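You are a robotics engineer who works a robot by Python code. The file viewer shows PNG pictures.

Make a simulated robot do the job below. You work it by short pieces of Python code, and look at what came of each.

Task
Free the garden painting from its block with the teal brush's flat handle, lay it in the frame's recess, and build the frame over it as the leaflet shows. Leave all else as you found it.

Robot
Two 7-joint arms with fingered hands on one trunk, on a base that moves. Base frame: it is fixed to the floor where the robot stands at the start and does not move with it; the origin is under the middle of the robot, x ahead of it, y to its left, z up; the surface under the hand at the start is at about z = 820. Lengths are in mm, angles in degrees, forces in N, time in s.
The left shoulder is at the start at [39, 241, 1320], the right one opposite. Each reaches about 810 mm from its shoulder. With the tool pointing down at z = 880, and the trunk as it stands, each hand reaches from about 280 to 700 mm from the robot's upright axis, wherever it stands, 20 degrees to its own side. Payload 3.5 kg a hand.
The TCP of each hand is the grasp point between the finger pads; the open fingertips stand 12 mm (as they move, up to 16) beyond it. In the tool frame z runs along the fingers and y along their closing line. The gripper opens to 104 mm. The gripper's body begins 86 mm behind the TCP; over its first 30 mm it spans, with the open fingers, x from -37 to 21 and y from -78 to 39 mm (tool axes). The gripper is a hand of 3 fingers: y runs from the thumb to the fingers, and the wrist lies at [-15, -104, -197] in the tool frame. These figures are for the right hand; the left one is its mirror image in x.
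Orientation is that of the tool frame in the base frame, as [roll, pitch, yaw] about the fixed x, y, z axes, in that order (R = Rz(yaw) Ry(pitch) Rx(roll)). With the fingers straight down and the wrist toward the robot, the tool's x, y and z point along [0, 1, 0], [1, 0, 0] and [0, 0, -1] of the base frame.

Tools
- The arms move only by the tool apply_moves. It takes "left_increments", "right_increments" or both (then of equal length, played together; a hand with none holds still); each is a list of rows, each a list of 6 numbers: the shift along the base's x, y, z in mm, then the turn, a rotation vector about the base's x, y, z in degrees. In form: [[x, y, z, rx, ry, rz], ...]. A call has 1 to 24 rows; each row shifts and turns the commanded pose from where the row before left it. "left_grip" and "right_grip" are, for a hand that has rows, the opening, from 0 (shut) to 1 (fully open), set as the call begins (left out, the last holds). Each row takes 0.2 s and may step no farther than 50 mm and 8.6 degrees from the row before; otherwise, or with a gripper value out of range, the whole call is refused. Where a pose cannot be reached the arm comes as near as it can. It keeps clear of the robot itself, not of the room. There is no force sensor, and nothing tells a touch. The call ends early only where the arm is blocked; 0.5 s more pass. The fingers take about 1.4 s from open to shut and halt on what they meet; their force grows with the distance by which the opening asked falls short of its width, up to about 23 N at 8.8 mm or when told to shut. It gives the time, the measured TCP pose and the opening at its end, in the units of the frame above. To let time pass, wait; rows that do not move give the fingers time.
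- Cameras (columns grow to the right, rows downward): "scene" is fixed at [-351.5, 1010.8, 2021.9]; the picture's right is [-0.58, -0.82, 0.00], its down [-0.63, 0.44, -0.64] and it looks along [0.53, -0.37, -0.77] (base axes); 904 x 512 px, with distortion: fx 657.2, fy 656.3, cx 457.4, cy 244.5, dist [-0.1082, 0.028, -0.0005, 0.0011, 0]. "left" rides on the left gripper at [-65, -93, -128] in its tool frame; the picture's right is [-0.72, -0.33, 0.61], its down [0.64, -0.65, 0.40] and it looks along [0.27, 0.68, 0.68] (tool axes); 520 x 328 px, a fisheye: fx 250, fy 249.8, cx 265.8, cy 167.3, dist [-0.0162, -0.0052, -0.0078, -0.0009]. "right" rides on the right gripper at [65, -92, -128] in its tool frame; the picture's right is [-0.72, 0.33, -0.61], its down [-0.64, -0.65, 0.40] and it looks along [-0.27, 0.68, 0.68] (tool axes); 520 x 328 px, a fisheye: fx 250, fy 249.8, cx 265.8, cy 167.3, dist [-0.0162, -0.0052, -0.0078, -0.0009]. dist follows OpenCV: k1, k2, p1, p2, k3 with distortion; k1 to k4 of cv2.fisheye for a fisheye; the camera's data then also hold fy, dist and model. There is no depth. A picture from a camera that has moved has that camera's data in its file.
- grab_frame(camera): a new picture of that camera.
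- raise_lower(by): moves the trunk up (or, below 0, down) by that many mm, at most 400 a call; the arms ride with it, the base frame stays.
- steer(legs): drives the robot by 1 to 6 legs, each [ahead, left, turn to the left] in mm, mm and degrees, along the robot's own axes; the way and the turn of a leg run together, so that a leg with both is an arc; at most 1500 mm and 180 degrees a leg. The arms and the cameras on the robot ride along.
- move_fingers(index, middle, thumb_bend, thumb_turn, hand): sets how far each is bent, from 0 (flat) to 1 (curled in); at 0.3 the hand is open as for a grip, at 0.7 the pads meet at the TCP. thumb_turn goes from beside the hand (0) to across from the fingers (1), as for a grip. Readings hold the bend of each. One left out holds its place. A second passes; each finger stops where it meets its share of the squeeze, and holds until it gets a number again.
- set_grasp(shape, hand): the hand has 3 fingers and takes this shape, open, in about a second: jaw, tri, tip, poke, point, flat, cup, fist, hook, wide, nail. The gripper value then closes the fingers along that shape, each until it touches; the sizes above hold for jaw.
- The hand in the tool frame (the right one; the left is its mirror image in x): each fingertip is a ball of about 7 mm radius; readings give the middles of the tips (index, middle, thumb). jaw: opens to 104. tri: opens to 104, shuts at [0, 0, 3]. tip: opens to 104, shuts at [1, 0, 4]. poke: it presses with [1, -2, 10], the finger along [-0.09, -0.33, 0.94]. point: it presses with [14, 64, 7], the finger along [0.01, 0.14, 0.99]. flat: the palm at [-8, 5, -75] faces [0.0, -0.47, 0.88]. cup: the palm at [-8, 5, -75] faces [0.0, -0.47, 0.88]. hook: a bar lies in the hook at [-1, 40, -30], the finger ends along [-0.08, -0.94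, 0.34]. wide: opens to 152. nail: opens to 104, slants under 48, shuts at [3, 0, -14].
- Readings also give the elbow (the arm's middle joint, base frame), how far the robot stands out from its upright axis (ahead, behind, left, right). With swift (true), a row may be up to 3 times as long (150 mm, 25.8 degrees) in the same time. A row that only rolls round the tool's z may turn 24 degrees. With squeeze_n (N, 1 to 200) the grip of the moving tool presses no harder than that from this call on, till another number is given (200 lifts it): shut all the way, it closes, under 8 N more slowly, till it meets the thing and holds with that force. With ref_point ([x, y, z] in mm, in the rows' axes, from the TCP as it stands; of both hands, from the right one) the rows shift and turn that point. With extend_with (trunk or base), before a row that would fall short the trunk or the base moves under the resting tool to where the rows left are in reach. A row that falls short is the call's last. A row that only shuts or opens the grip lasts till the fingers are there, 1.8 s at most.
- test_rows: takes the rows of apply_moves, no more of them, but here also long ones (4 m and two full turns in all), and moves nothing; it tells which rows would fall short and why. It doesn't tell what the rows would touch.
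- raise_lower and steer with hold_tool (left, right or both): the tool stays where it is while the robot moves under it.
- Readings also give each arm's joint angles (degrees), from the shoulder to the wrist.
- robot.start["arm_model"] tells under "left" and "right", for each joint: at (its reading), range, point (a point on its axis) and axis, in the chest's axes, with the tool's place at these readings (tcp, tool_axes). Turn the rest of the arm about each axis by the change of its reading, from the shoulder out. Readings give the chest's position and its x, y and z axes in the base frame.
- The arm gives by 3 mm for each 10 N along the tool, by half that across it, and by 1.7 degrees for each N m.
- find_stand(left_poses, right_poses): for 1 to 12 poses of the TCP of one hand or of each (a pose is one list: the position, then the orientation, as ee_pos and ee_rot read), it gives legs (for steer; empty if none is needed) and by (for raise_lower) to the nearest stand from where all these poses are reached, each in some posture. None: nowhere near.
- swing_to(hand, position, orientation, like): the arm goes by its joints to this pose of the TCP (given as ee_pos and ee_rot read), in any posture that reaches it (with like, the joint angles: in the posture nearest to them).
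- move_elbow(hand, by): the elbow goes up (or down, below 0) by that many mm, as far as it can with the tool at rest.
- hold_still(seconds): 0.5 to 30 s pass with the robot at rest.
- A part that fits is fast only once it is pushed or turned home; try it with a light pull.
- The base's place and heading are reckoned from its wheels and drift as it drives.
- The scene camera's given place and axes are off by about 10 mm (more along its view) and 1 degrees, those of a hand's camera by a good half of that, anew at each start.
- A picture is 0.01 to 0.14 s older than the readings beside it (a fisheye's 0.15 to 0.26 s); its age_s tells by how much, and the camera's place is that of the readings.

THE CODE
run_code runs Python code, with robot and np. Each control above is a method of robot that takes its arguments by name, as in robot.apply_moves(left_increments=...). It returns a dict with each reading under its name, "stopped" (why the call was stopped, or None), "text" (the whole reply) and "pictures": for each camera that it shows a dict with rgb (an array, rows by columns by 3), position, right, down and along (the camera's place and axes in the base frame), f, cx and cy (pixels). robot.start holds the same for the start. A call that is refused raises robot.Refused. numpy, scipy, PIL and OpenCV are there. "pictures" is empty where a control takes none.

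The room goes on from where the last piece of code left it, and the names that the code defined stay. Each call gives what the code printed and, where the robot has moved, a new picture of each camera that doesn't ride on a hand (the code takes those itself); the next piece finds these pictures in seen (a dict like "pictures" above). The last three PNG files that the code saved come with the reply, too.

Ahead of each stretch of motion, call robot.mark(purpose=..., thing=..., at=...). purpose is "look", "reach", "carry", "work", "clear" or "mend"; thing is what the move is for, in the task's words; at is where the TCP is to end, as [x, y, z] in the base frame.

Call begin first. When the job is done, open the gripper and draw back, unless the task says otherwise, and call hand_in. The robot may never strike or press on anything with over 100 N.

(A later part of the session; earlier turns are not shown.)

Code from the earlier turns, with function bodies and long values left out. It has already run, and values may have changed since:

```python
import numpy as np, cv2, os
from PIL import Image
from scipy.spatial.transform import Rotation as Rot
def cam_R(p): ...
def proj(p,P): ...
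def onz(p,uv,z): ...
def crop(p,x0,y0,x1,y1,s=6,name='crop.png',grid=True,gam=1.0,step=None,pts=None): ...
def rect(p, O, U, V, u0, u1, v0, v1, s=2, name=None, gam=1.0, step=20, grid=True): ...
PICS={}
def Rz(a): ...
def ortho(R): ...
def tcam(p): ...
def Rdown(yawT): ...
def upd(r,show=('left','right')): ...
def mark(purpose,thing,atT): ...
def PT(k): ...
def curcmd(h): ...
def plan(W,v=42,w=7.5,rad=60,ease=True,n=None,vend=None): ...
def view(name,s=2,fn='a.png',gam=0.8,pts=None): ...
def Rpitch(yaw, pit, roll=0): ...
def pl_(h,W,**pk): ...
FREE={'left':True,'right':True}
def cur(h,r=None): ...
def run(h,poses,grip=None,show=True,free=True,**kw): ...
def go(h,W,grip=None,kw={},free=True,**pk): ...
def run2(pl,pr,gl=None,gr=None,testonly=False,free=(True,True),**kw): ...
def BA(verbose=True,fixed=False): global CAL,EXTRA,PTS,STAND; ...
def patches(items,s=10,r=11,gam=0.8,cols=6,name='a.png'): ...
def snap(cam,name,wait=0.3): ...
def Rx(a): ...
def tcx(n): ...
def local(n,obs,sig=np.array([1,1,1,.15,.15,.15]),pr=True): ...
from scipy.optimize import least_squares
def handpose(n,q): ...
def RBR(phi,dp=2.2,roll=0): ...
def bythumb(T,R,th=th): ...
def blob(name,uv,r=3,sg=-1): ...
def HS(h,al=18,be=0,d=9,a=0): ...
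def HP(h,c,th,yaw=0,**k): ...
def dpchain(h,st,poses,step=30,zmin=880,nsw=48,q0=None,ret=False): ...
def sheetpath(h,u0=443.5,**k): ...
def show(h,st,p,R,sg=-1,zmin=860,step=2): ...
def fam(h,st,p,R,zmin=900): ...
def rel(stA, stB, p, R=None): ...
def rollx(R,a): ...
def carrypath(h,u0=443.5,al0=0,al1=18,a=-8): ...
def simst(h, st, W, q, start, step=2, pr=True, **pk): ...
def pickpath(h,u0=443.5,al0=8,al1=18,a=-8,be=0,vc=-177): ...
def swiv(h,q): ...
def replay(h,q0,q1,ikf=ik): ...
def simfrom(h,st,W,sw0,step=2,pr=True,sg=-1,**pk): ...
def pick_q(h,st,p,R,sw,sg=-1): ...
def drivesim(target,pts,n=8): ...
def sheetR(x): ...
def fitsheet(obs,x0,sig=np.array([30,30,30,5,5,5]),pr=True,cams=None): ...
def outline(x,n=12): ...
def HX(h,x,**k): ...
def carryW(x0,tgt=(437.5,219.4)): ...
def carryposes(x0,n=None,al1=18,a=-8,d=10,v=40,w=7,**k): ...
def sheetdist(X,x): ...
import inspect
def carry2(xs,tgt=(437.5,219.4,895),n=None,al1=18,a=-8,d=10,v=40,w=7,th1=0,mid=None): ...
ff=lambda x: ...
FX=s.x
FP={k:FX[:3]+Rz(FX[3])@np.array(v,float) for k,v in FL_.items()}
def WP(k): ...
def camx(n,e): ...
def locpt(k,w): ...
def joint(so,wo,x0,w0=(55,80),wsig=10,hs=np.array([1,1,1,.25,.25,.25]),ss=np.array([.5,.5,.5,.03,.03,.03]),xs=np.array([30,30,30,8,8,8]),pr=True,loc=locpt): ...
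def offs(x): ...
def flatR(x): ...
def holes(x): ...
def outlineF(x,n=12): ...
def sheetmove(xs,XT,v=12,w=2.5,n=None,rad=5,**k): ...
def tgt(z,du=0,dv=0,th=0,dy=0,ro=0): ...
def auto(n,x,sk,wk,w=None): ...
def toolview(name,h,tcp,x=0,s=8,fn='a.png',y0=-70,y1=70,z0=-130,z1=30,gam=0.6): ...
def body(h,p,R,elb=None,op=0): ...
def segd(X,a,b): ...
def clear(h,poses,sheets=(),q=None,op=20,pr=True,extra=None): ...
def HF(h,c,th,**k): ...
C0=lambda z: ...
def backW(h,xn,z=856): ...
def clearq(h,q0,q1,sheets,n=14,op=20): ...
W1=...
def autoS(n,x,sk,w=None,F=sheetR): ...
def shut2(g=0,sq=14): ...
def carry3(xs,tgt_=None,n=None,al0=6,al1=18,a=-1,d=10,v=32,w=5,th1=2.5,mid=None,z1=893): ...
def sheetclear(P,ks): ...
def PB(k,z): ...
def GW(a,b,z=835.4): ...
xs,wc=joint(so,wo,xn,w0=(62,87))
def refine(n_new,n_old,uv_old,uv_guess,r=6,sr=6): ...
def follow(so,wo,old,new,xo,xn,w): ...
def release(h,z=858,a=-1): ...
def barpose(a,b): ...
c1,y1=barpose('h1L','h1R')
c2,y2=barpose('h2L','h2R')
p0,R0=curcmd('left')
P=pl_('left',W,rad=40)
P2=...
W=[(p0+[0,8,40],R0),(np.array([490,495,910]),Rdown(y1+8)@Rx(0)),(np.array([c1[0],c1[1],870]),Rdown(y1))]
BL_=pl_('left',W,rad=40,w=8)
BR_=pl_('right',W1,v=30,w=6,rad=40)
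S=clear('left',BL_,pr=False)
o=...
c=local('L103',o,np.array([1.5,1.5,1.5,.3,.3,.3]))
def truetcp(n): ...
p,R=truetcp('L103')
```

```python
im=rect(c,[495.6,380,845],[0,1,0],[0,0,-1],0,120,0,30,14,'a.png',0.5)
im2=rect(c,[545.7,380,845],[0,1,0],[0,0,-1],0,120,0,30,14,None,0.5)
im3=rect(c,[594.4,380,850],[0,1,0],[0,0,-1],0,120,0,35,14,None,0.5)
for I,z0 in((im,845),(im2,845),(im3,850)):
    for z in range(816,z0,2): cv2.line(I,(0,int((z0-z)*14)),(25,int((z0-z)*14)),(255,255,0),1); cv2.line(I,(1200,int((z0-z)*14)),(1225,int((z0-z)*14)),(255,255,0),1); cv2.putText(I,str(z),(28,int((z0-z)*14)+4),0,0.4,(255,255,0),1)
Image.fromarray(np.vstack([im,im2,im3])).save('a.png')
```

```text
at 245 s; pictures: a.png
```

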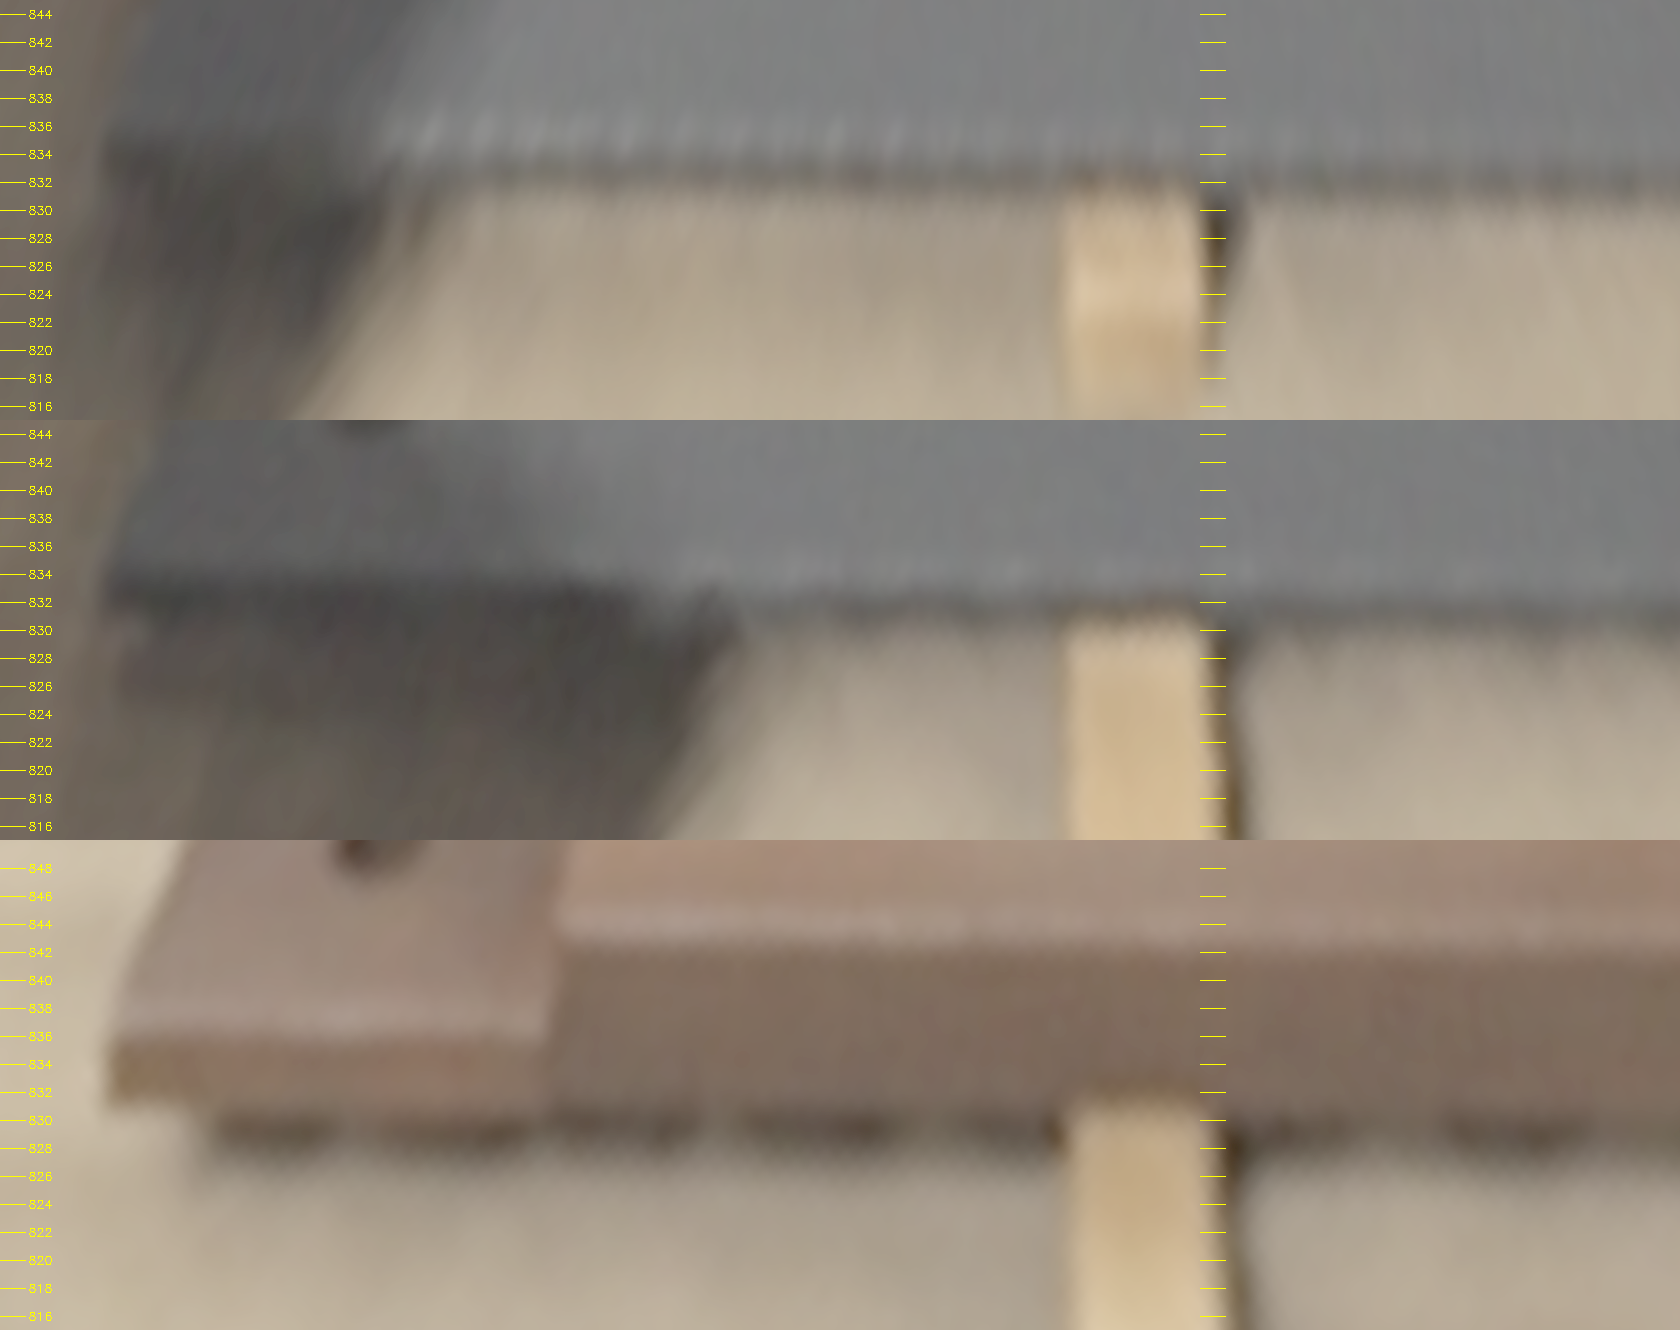

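```python
Rg=Rdown(y1-0.2)
r=go('left',[([508.1,522,834.2],Rg)],v=16)
def shut(h,g=0,sq=8):
    r=robot.apply_moves(**{h+'_increments':[[0]*6],h+'_grip':g},squeeze_n=sq); FREE[h]=False; upd(r,(h,)); print('  tips',r[h+'_fingertips']); return r
snap('left','L104')
r=shut('left',0,7)
snap('left','L105')
view('L104',3,'a.png'); view('L105',3,'b.png');
```

```text
left t 246.6 [508.4 521.4 834. ] z [ 0.003  0.001 -1.   ] y [1.    0.005 0.003] w 30.9 elb [ 163.  424. 1117.] q [38, 51, -29, 45, 77, -41, -29]
   err [ 0.4 -0.9 -0.2] [ 0.06 -0.27 -0.1 ]
left t 247.9 [508.3 521.1 833.7] z [ 0.003  0.001 -1.   ] y [1.    0.005 0.003] w 21.3 elb [ 163.  424. 1117.] q [38, 51, -29, 45, 77, -41, -29]
  tips [[-6.5, 17.3, 3.5], [11.6, 17.1, 4.2], [-0.2, -17.9, 2.9]]
at 248 s; pictures: scene, a.png, b.png
```

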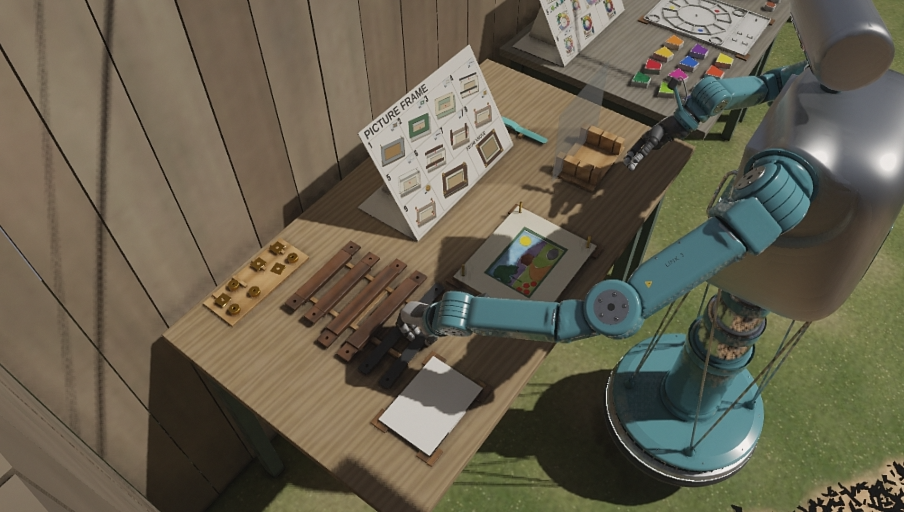

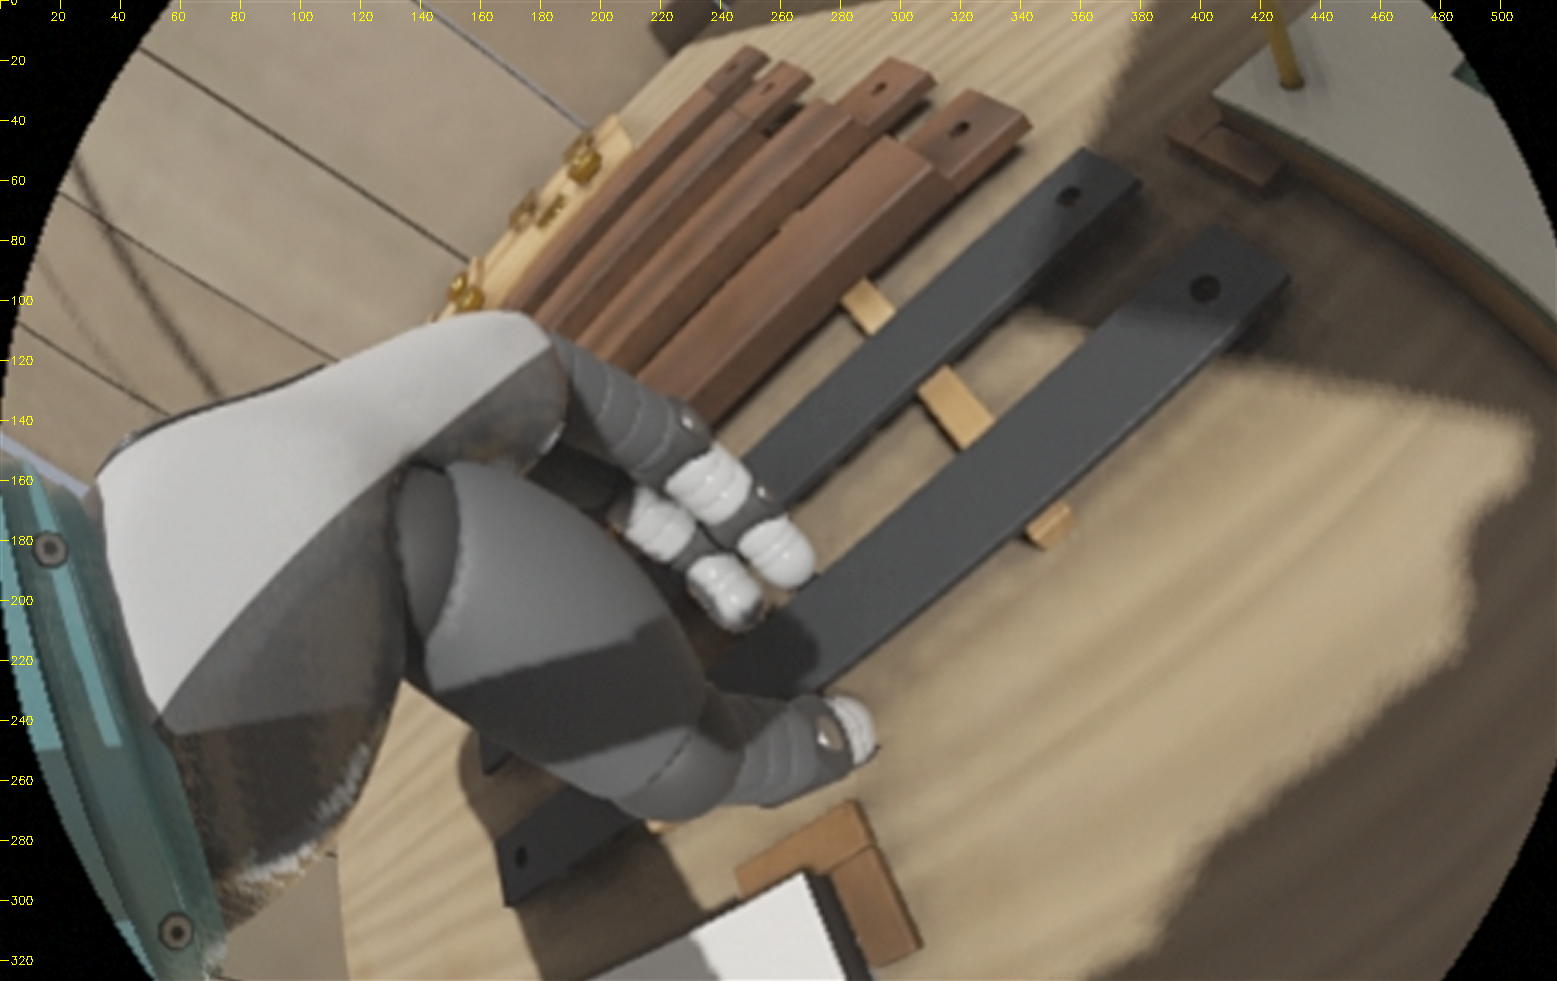

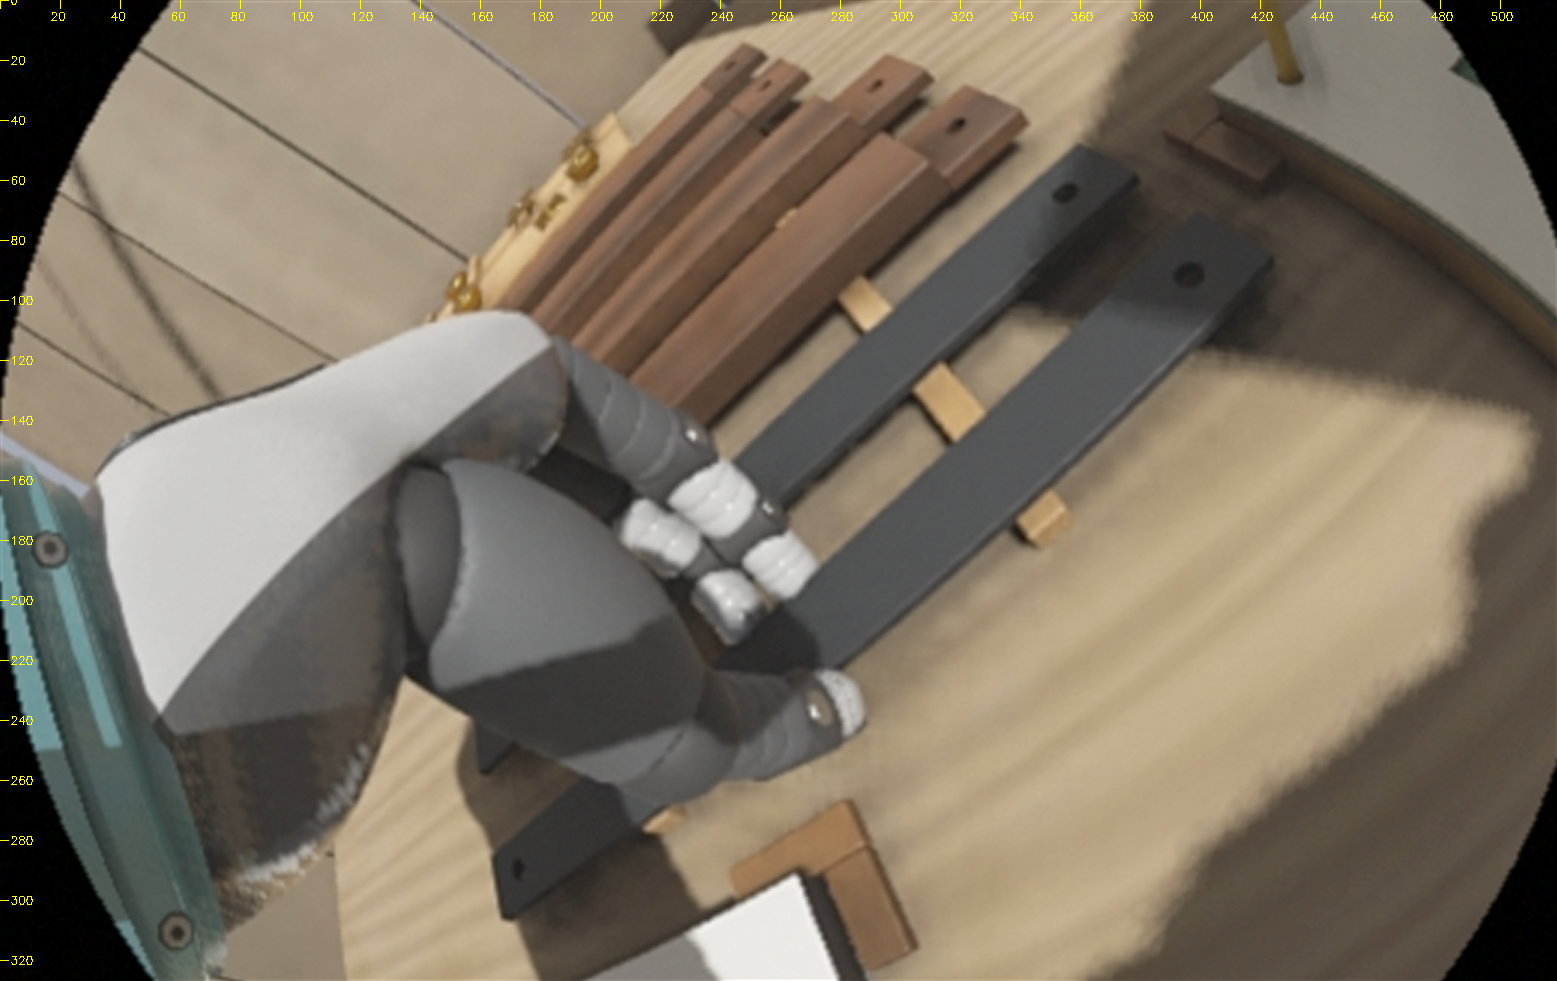

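```python
mark('carry','first black spacer',[343.5,219.5,850])
p,R=curcmd('left')
r=go('left',[(p+[0,0,10],R),(p+[-4,-6,55],R)],v=16,free=False,kw=dict(squeeze_n=9))
snap('left','L106'); snap('scene','S106'); snap('right','R106')
view('L106',3,'b.png'); print(r['left_fingertips'])
```

```text
left t 249.3 [504.4 515.2 889.4] z [ 0.004  0.002 -1.   ] y [1.    0.005 0.004] w 19.2 elb [ 137.  453. 1144.] q [35, 60, -31, 61, 75, -44, -15]
   err [ 0.2 -0.6  0.3] [ 0.1  -0.17 -0.04]
[[-6.5, 17.3, 3.5], [12.1, 16.9, 3.5], [-0.2, -17.9, 2.9]]
at 249 s; pictures: scene, b.png
```

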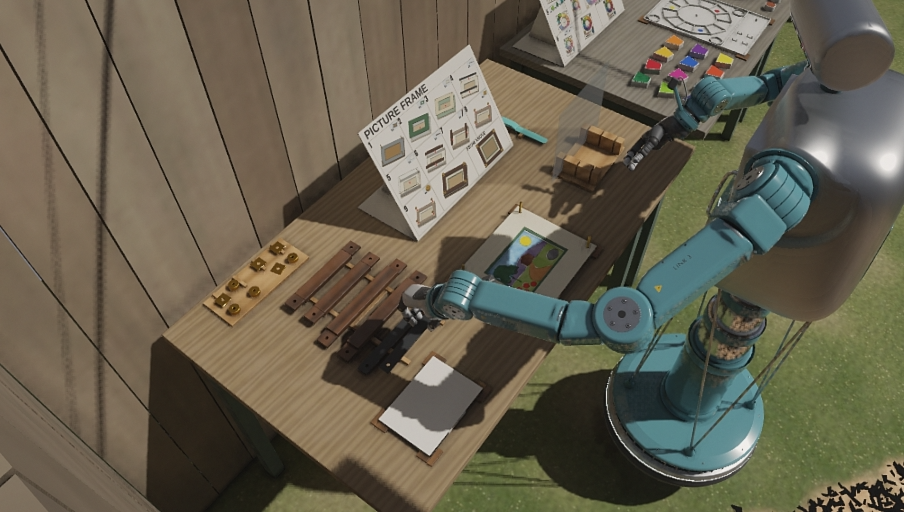

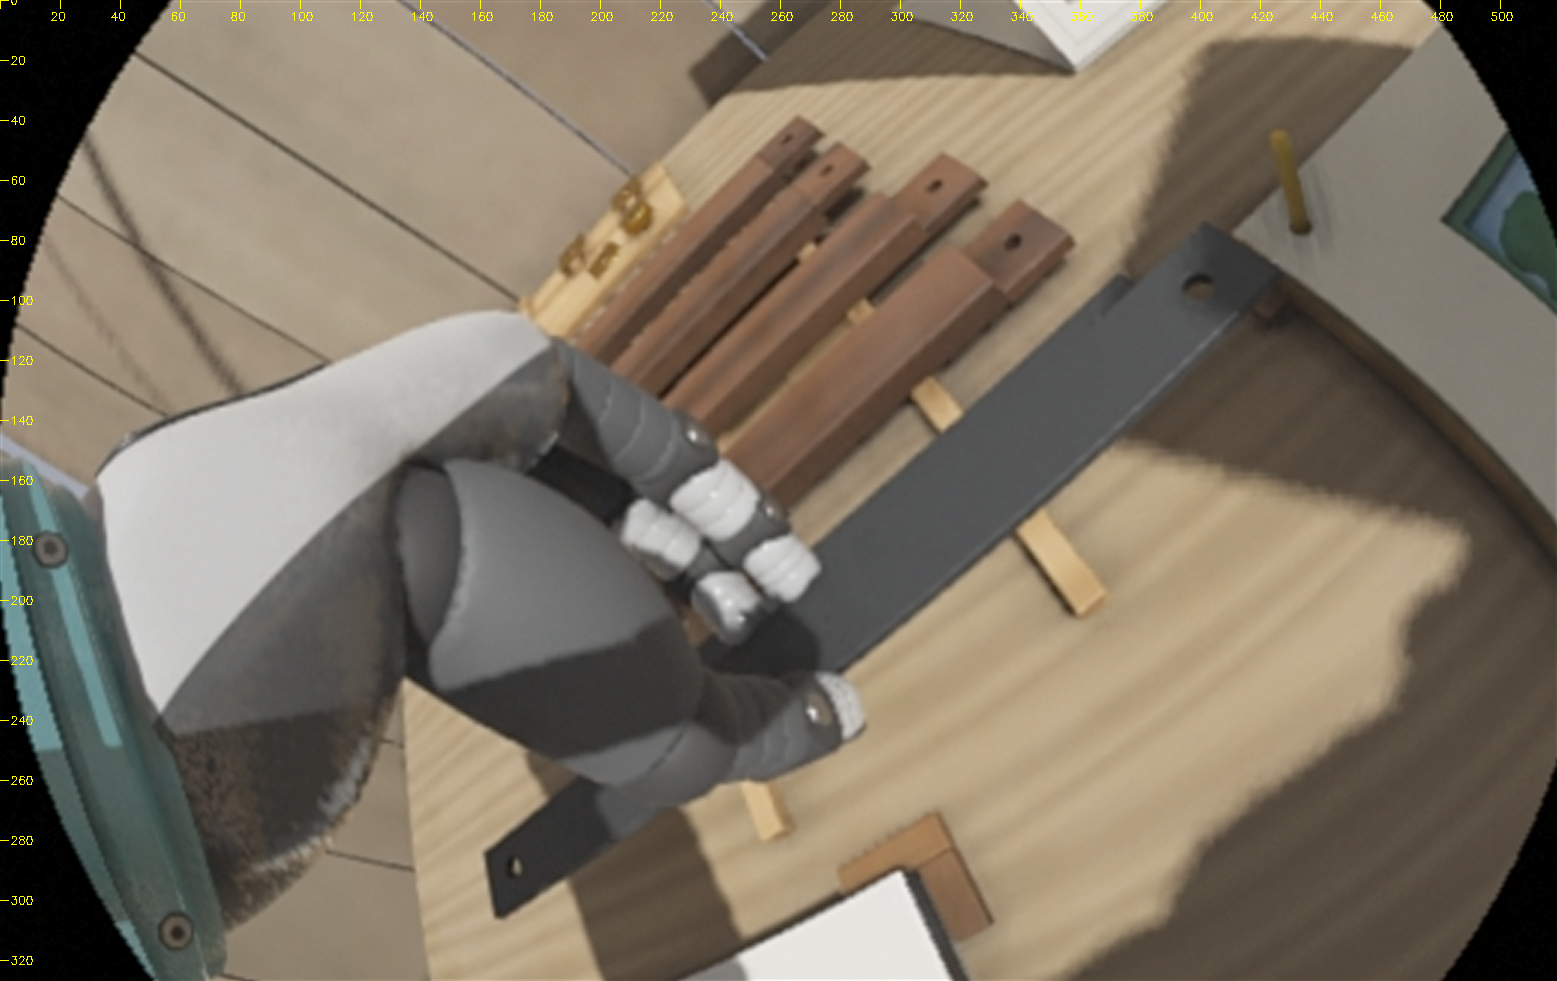

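```python
def barloc(L,Wd,dz=0):
    D={'hL':(0,L/2,0),'hR':(0,-L/2,0),'LN':(-Wd/2,L/2+16,0),'LF':(Wd/2,L/2+16,0),'RN':(-Wd/2,-L/2-16,0),'RF':(Wd/2,-L/2-16,0)}
    return lambda k,w=None: np.array(D[k] if isinstance(k,str) else k,float)
SPL=barloc(238,24)
def jointB(so,wo,x0,loc,tcpn=None,grip=(0,2.0),gs=(0.8,1.5),hs=np.array([1.2,1.2,1.2,.3,.3,.3]),ss=np.array([.5,.5,.5,.03,.03,.03]),xs=np.array([30,30,30,4,8,8]),pr=True):
    N=sorted({o[0] for o in so+wo}); x0=np.array(x0,float)
    if tcpn:
        c0=tcam(tcpn); R0=ortho(cam_R(c0)); p0,Rt=cur(PICS[tcpn]['cam']); pc=R0@(p0-c0['position']); Rc=R0@Rt
    def tcp(C):
        R1=ortho(cam_R(C[tcpn])); return C[tcpn]['position']+R1.T@pc,R1.T@Rc
    def f(z):
        x=z[:6]; C={n:camx(n,z[6+6*i:12+6*i]) for i,n in enumerate(N)}; Rm=flatR(x)
        r=[(proj(C[o[0]],x[:3]+Rm@loc(o[1]))[0]-o[2])/(o[3] if len(o)>3 else 0.4) for o in so]+[(proj(C[o[0]],WP(o[1]))[0]-o[2])/(o[3] if len(o)>3 else 0.4) for o in wo]
        g=[]
        if tcpn: p,R=tcp(C); g=((R.T@(x[:3]-p))[1:]-grip)/np.array(gs)
        return np.r_[np.concatenate(r),(x-x0)/xs,g,np.concatenate([z[6+6*i:12+6*i]/(ss if n[0]=='S' else hs) for i,n in enumerate(N)])]
    s=least_squares(f,np.r_[x0,np.zeros(6*len(N))],loss='soft_l1',f_scale=1.5); sd=np.sqrt(np.diag(np.linalg.inv(s.jac.T@s.jac)))
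    for i,n in enumerate(N): EXTRA[n]=s.x[6+6*i:12+6*i]
    if pr:
        print('x',s.x[:6].round(2),'sd',sd[:6].round(2)); print({n:EXTRA[n].round(2).tolist() for n in N})
        print([(o[0],o[1] if isinstance(o[1],str) else np.round(o[1]).tolist(),np.round(e*(o[3] if len(o)>3 else 0.4),1).tolist()) for o,e in zip(so+wo,s.fun[:2*len(so+wo)].reshape(-1,2)) if np.abs(e).max()>1.5])
        if tcpn: p,R=tcp({tcpn:tcx(tcpn)}); print('in tool',(R.T@(s.x[:3]-p)).round(1),'true tcp',p.round(1),'cmd',curcmd(PICS[tcpn]['cam'])[0].round(1))
    return s.x[:6]
so=[('L106','hR',(399.3,95.7)),('L106','hL',(171.7,289.2)),('L106','LF',(161.5,284),.6),('L106','LN',(166,306.3),.6),('L106','RF',(401.5,73.5),.6),('L106','RN',(426.5,89.5),.6)]
wo=[('L106','h3R',blob('L106',(337.7,80.6),r=5)),('L106','h4R',blob('L106',(311.5,62),r=4)),('L106','pFLt',(426.6,45),.6),('L106',PB('pFLb',837.4),(433.6,75.5),.6)]
patches([(o[0],o[1] if isinstance(o[1],str) else 'w',o[2]) for o in so+wo],s=14,r=10,name='a.png',cols=5,gam=0.5)
xb=jointB(so,wo,[504,515,887,0,2,0],SPL,'L106')
```

```text
x [504.18 514.96 885.5    0.11   1.77   1.19] sd [0.89 1.04 1.09 1.46 0.45 0.6 ]
{'L106': [0.71, 0.52, 0.13, -0.07, -0.09, -0.19]}
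[('L106', 'pFLt', [0.3, 1.1])]
in tool [0.1 0.2 3.1] true tcp [504.  514.8 888.6] cmd [504.2 515.8 889.2]
at 249 s; pictures: a.png
```

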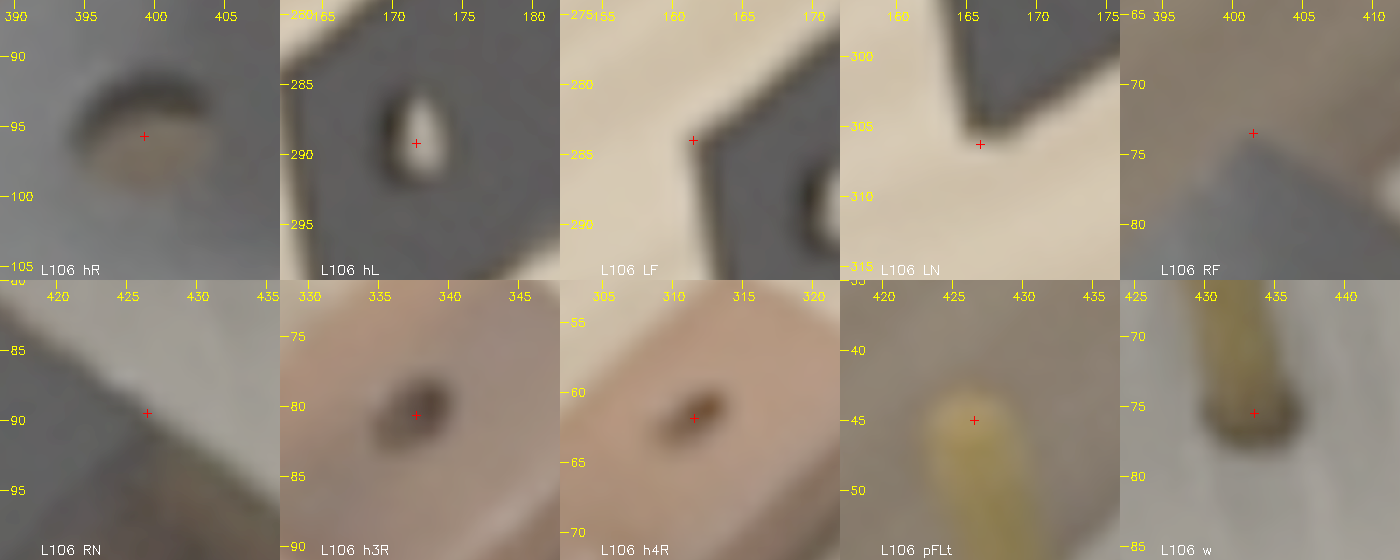

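```python
def barW(h,xs,XT):
    p,R=curcmd(h); R0=flatR(xs); return [(np.array(x[:3],float)+flatR(x)@R0.T@(p-xs[:3]),flatR(x)@R0.T@R) for x in XT]
def btgt(a,z,b=0,yaw=0,th=0,ro=0): c=FX[:3]+Rz(FX[3])@np.array([a,b,0]); return np.array([c[0],c[1],z,th,FX[3]+yaw,ro])
xb[3]=0
W=barW('left',xb,[np.array([470,460,900,0,1,0.5]),btgt(-88,900,b=15),btgt(-94,882)])
P=pl_('left',W,v=36,rad=30); S=clear('left',P,op=24)
r=run('left',P,free=False)
snap('left','L107'); snap('scene','S107'); snap('right','R107')
view('L107',3,'b.png'); view('R107',3,'c.png'); crop(PICS['S107'],480,190,640,350,s=8,name='a.png',gam=0.7);
```

```text
[495. 502. 893.] q [ 31  63 -31  68  74 -43  -9] e 0.0 {'post': (148, 0), 'tab': (59, 2)}
[478. 473. 900.] q [ 25  68 -31  80  70 -41   3] e 0.1 {'post': (123, 0), 'tab': (66, 2)}
[461. 443. 903.] q [ 21  71 -31  90  64 -40  14] e 0.0 {'post': (102, 0), 'tab': (69, 2)}
[444. 413. 904.] q [ 16  74 -31  98  56 -40  25] e 0.0 {'post': (87, 0), 'tab': (70, 2)}
[428. 382. 904.] q [ 13  75 -30 106  49 -41  35] e 0.0 {'post': (67, 2), 'tab': (70, 2)}
[412. 352. 904.] q [ 10  75 -29 113  41 -44  44] e 0.0 {'post': (41, 2), 'tab': (70, 2)}
[396. 322. 904.] q [  8  74 -29 119  35 -49  50] e 0.1 {'post': (30, 2), 'tab': (70, 2)}
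[379. 291. 904.] q [  6  72 -30 125  30 -54  55] e 0.1 {'post': (43, 2), 'tab': (70, 2)}
[363. 261. 904.] q [  6  68 -31 130  24 -60  58] e 0.0 {'post': (69, 2), 'tab': (70, 2)}
[348. 231. 898.] q [  6  63 -33 133  19 -65  59] e 0.0 {'post': (91, 1), 'tab': (64, 2)}
[344. 220. 886.] q [  5  60 -35 133  15 -66  59] e 0.0 {'post': (99, 1), 'tab': (52, 2)}
left t 251.9 [344.6 220.2 885.6] z [ 0.005 -0.016 -1.   ] y [ 1.    -0.022  0.005] w 19.2 elb [  54.  453. 1104.] q [4, 59, -34, 133, 15, -67, 58]
   err [ 1.1 -0.3 -0. ] [ 0.25 -0.23  0.27]
at 252 s; pictures: scene, b.png, c.png, a.png
```

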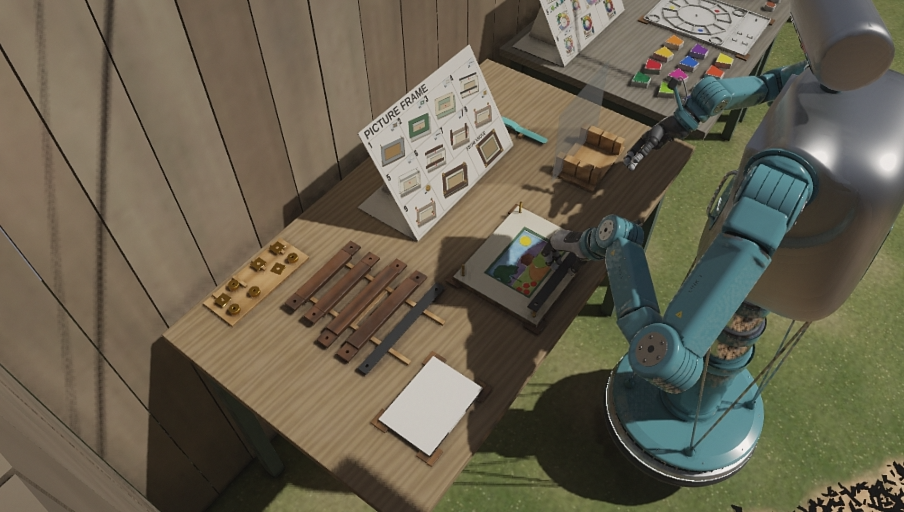

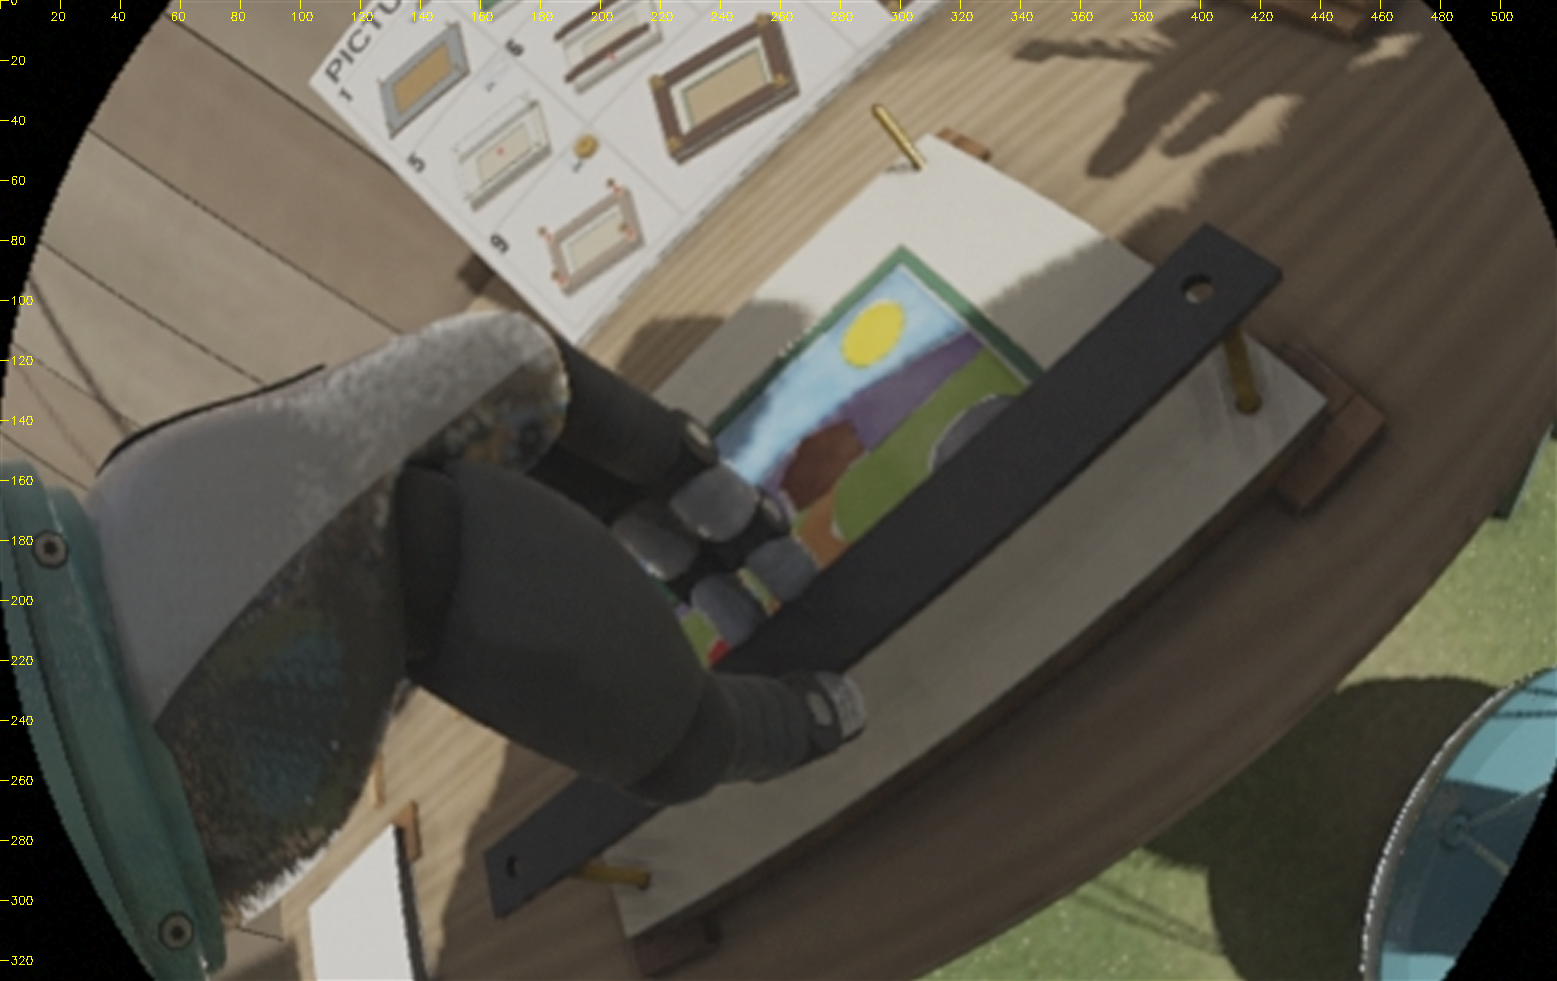

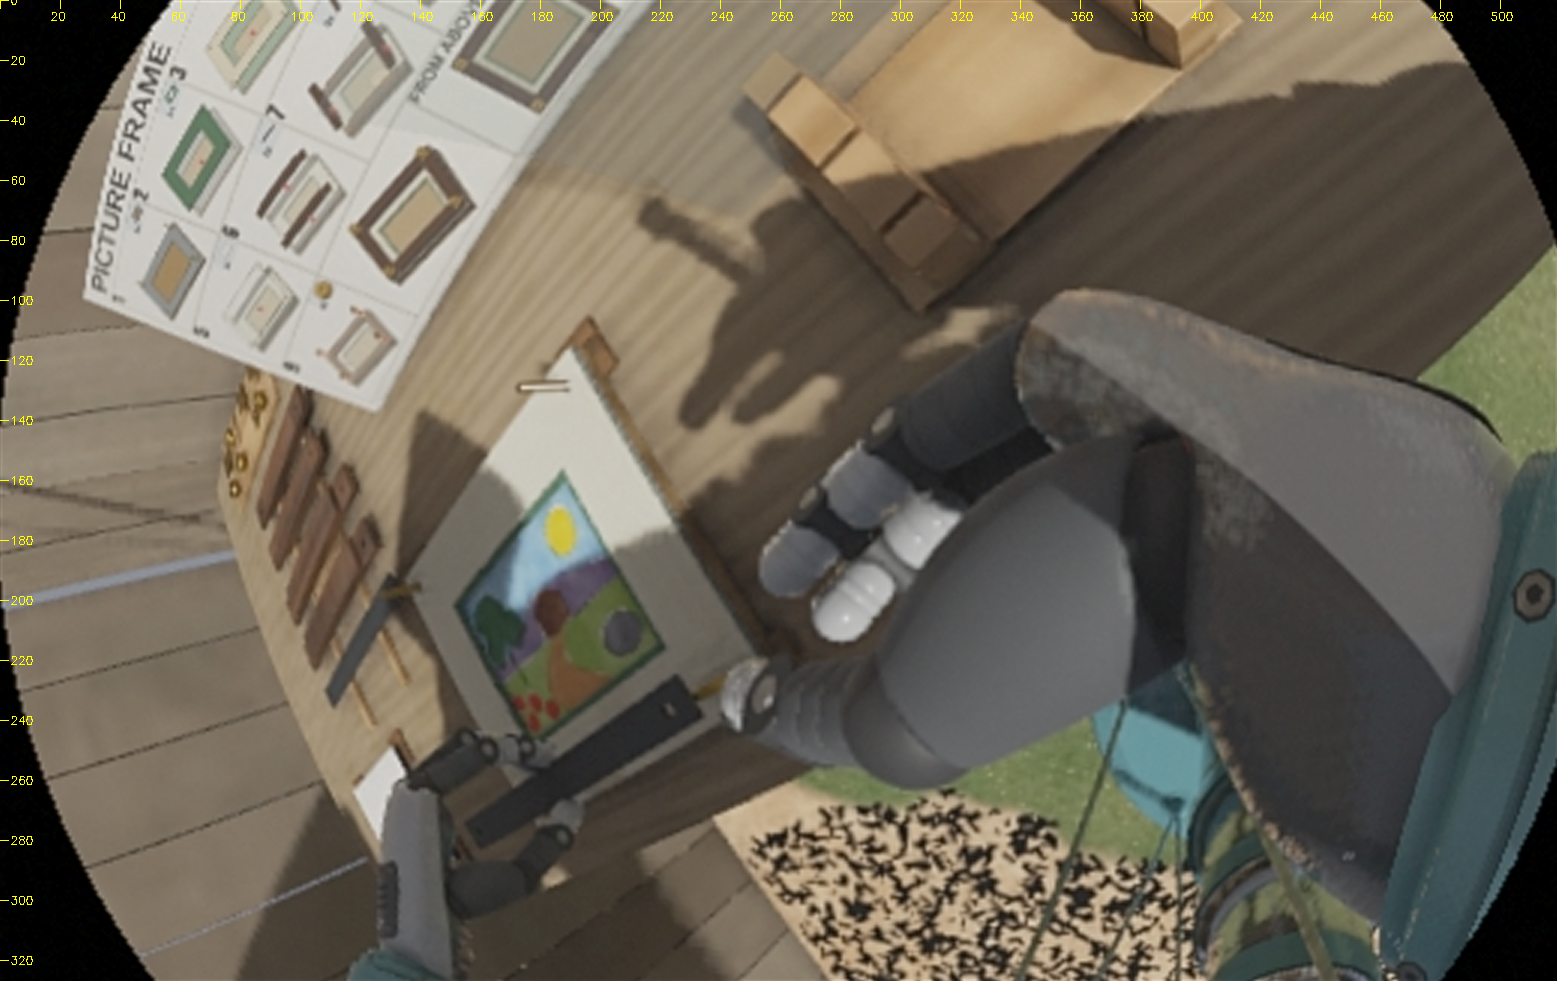

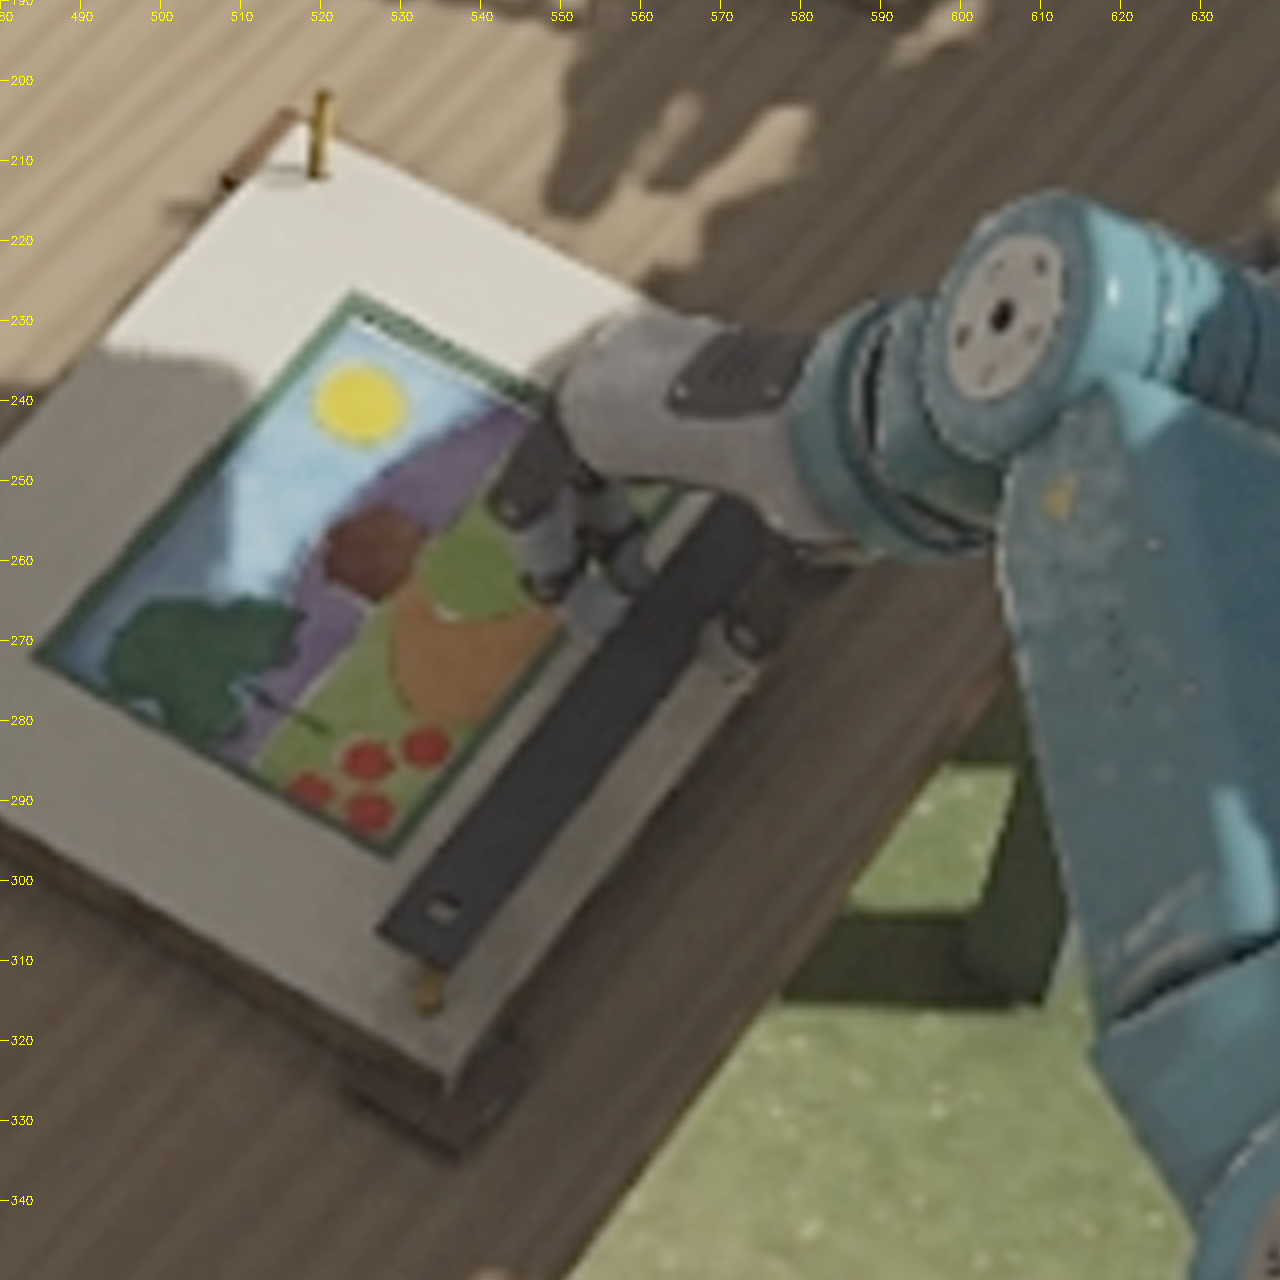

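```python
xcm=tgt(837.4)
soC=[('L102','wTL',(376,198.8)),('L102','wBL',(264.5,279.3)),('L102','wTR',(438.5,286.3)),('L102','TL',(389,107.8)),('R102','wTR',(151,200)),('R102','wBR',(264.5,280)),('R102','wTL',(92.3,287.3)),('R102','TR',(136.5,110)),
('R107','wTR',(187.7,156.7)),('R107','wTL',(151.3,201.7)),('R107','wBR',(222,216.3)),('R107','TR',(190.7,115.8),.6),('L107','wTR',(300.5,81.5)),('L107','BR',(442.5,133.5)),('L107','BL',(209,313)),('S107','wTR',(524,226.3)),('S107','wTL',(483.7,272)),('S107','wBL',(528.7,297.4))]
woC=[('L102','pFLt',(409.3,153.6)),('L102',PB('pFLb',837.4),(386,139.7),.6),('L102','pNLt',(207.8,304)),('L102','pFRt',(475,296),.6),('L102','h1R',(304.5,91.6),.6),('L102','h2R',(356,45),.6),
('R102','pFRt',(115.8,154.7)),('R102',PB('pFRb',837.4),(140.3,140.7),.6),('R102','pNRt',(322.5,304.3)),('R102','pFLt',(57,297),.6),
('R107','pFRt',(173.3,129)),('R107',PB('pFRb',837.4),(189.3,128.6),.6),('R107','pFLt',(128.5,198),.6),('R107',PB('pFLb',837.4),(139.3,196.3),.6),
('L107','pFRt',(292.5,36.2)),('L107',PB('pFRb',837.4),(306.5,55),.6),('L107',PB('pNRb',837.4),(416,134.7),.6),('L107',PB('pNLb',837.4),(214.7,293.3),.6),
('S107',PB('pNLb',837.4),(533.5,315.5),.6),('S107','pFRt',(520.4,201.7),.6)]
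patches([(o[0],o[1] if isinstance(o[1],str) else 'w',o[2]) for o in soC+woC],s=11,r=9,name='a.png',cols=10,gam=0.55)
xcm,wc2=joint(soC,woC,xcm,w0=wc,wsig=0.5,xs=np.array([2,2,.5,.05,.5,.05]))
soB=[('L107','hR',(399.3,96.1)),('L107','hL',(171,288.8)),('L107','LF',(161.3,284.3),.6),('L107','LN',(166,306),.6),('L107','RF',(401.7,74),.6),('L107','RN',(427.3,91),.6),('R107','hR',(223.4,236.6)),('R107','RF',(225,224.7),.6),('R107','RN',(234.7,238),.6),('R107','hL',(160.3,277.3),.6),('S107','hL',(535.4,303.4)),('S107','LF',(526.6,306.3),.6)]
patches([(o[0],o[1] if isinstance(o[1],str) else 'w',o[2]) for o in soB],s=14,r=10,name='b.png',cols=6,gam=0.45)
```

```text
x [436.92 219.63 837.12  -0.01  -0.12  -0.01] sd [0.21 0.21 0.27 0.05 0.08 0.05] w [60.5 85.5]
{'L102': [0.25, 1.27, -0.48, -0.0, 0.15, -0.09], 'L107': [-1.96, -0.27, -1.91, -0.05, 0.58, -0.03], 'R102': [0.9, 0.59, 0.57, -0.08, 0.05, 0.15], 'R107': [0.33, 0.32, 0.16, -0.01, 0.0, 0.15], 'S107': [-0.06, 0.02, -0.01, 0.0, 0.01, -0.0]}
[('R107', 'wBR', [0.6, -0.0]), ('L102', 'pNLt', [-1.3, -0.2]), ('R102', 'pFLt', [-1.1, -0.2])]
at 252 s; pictures: a.png, b.png
```

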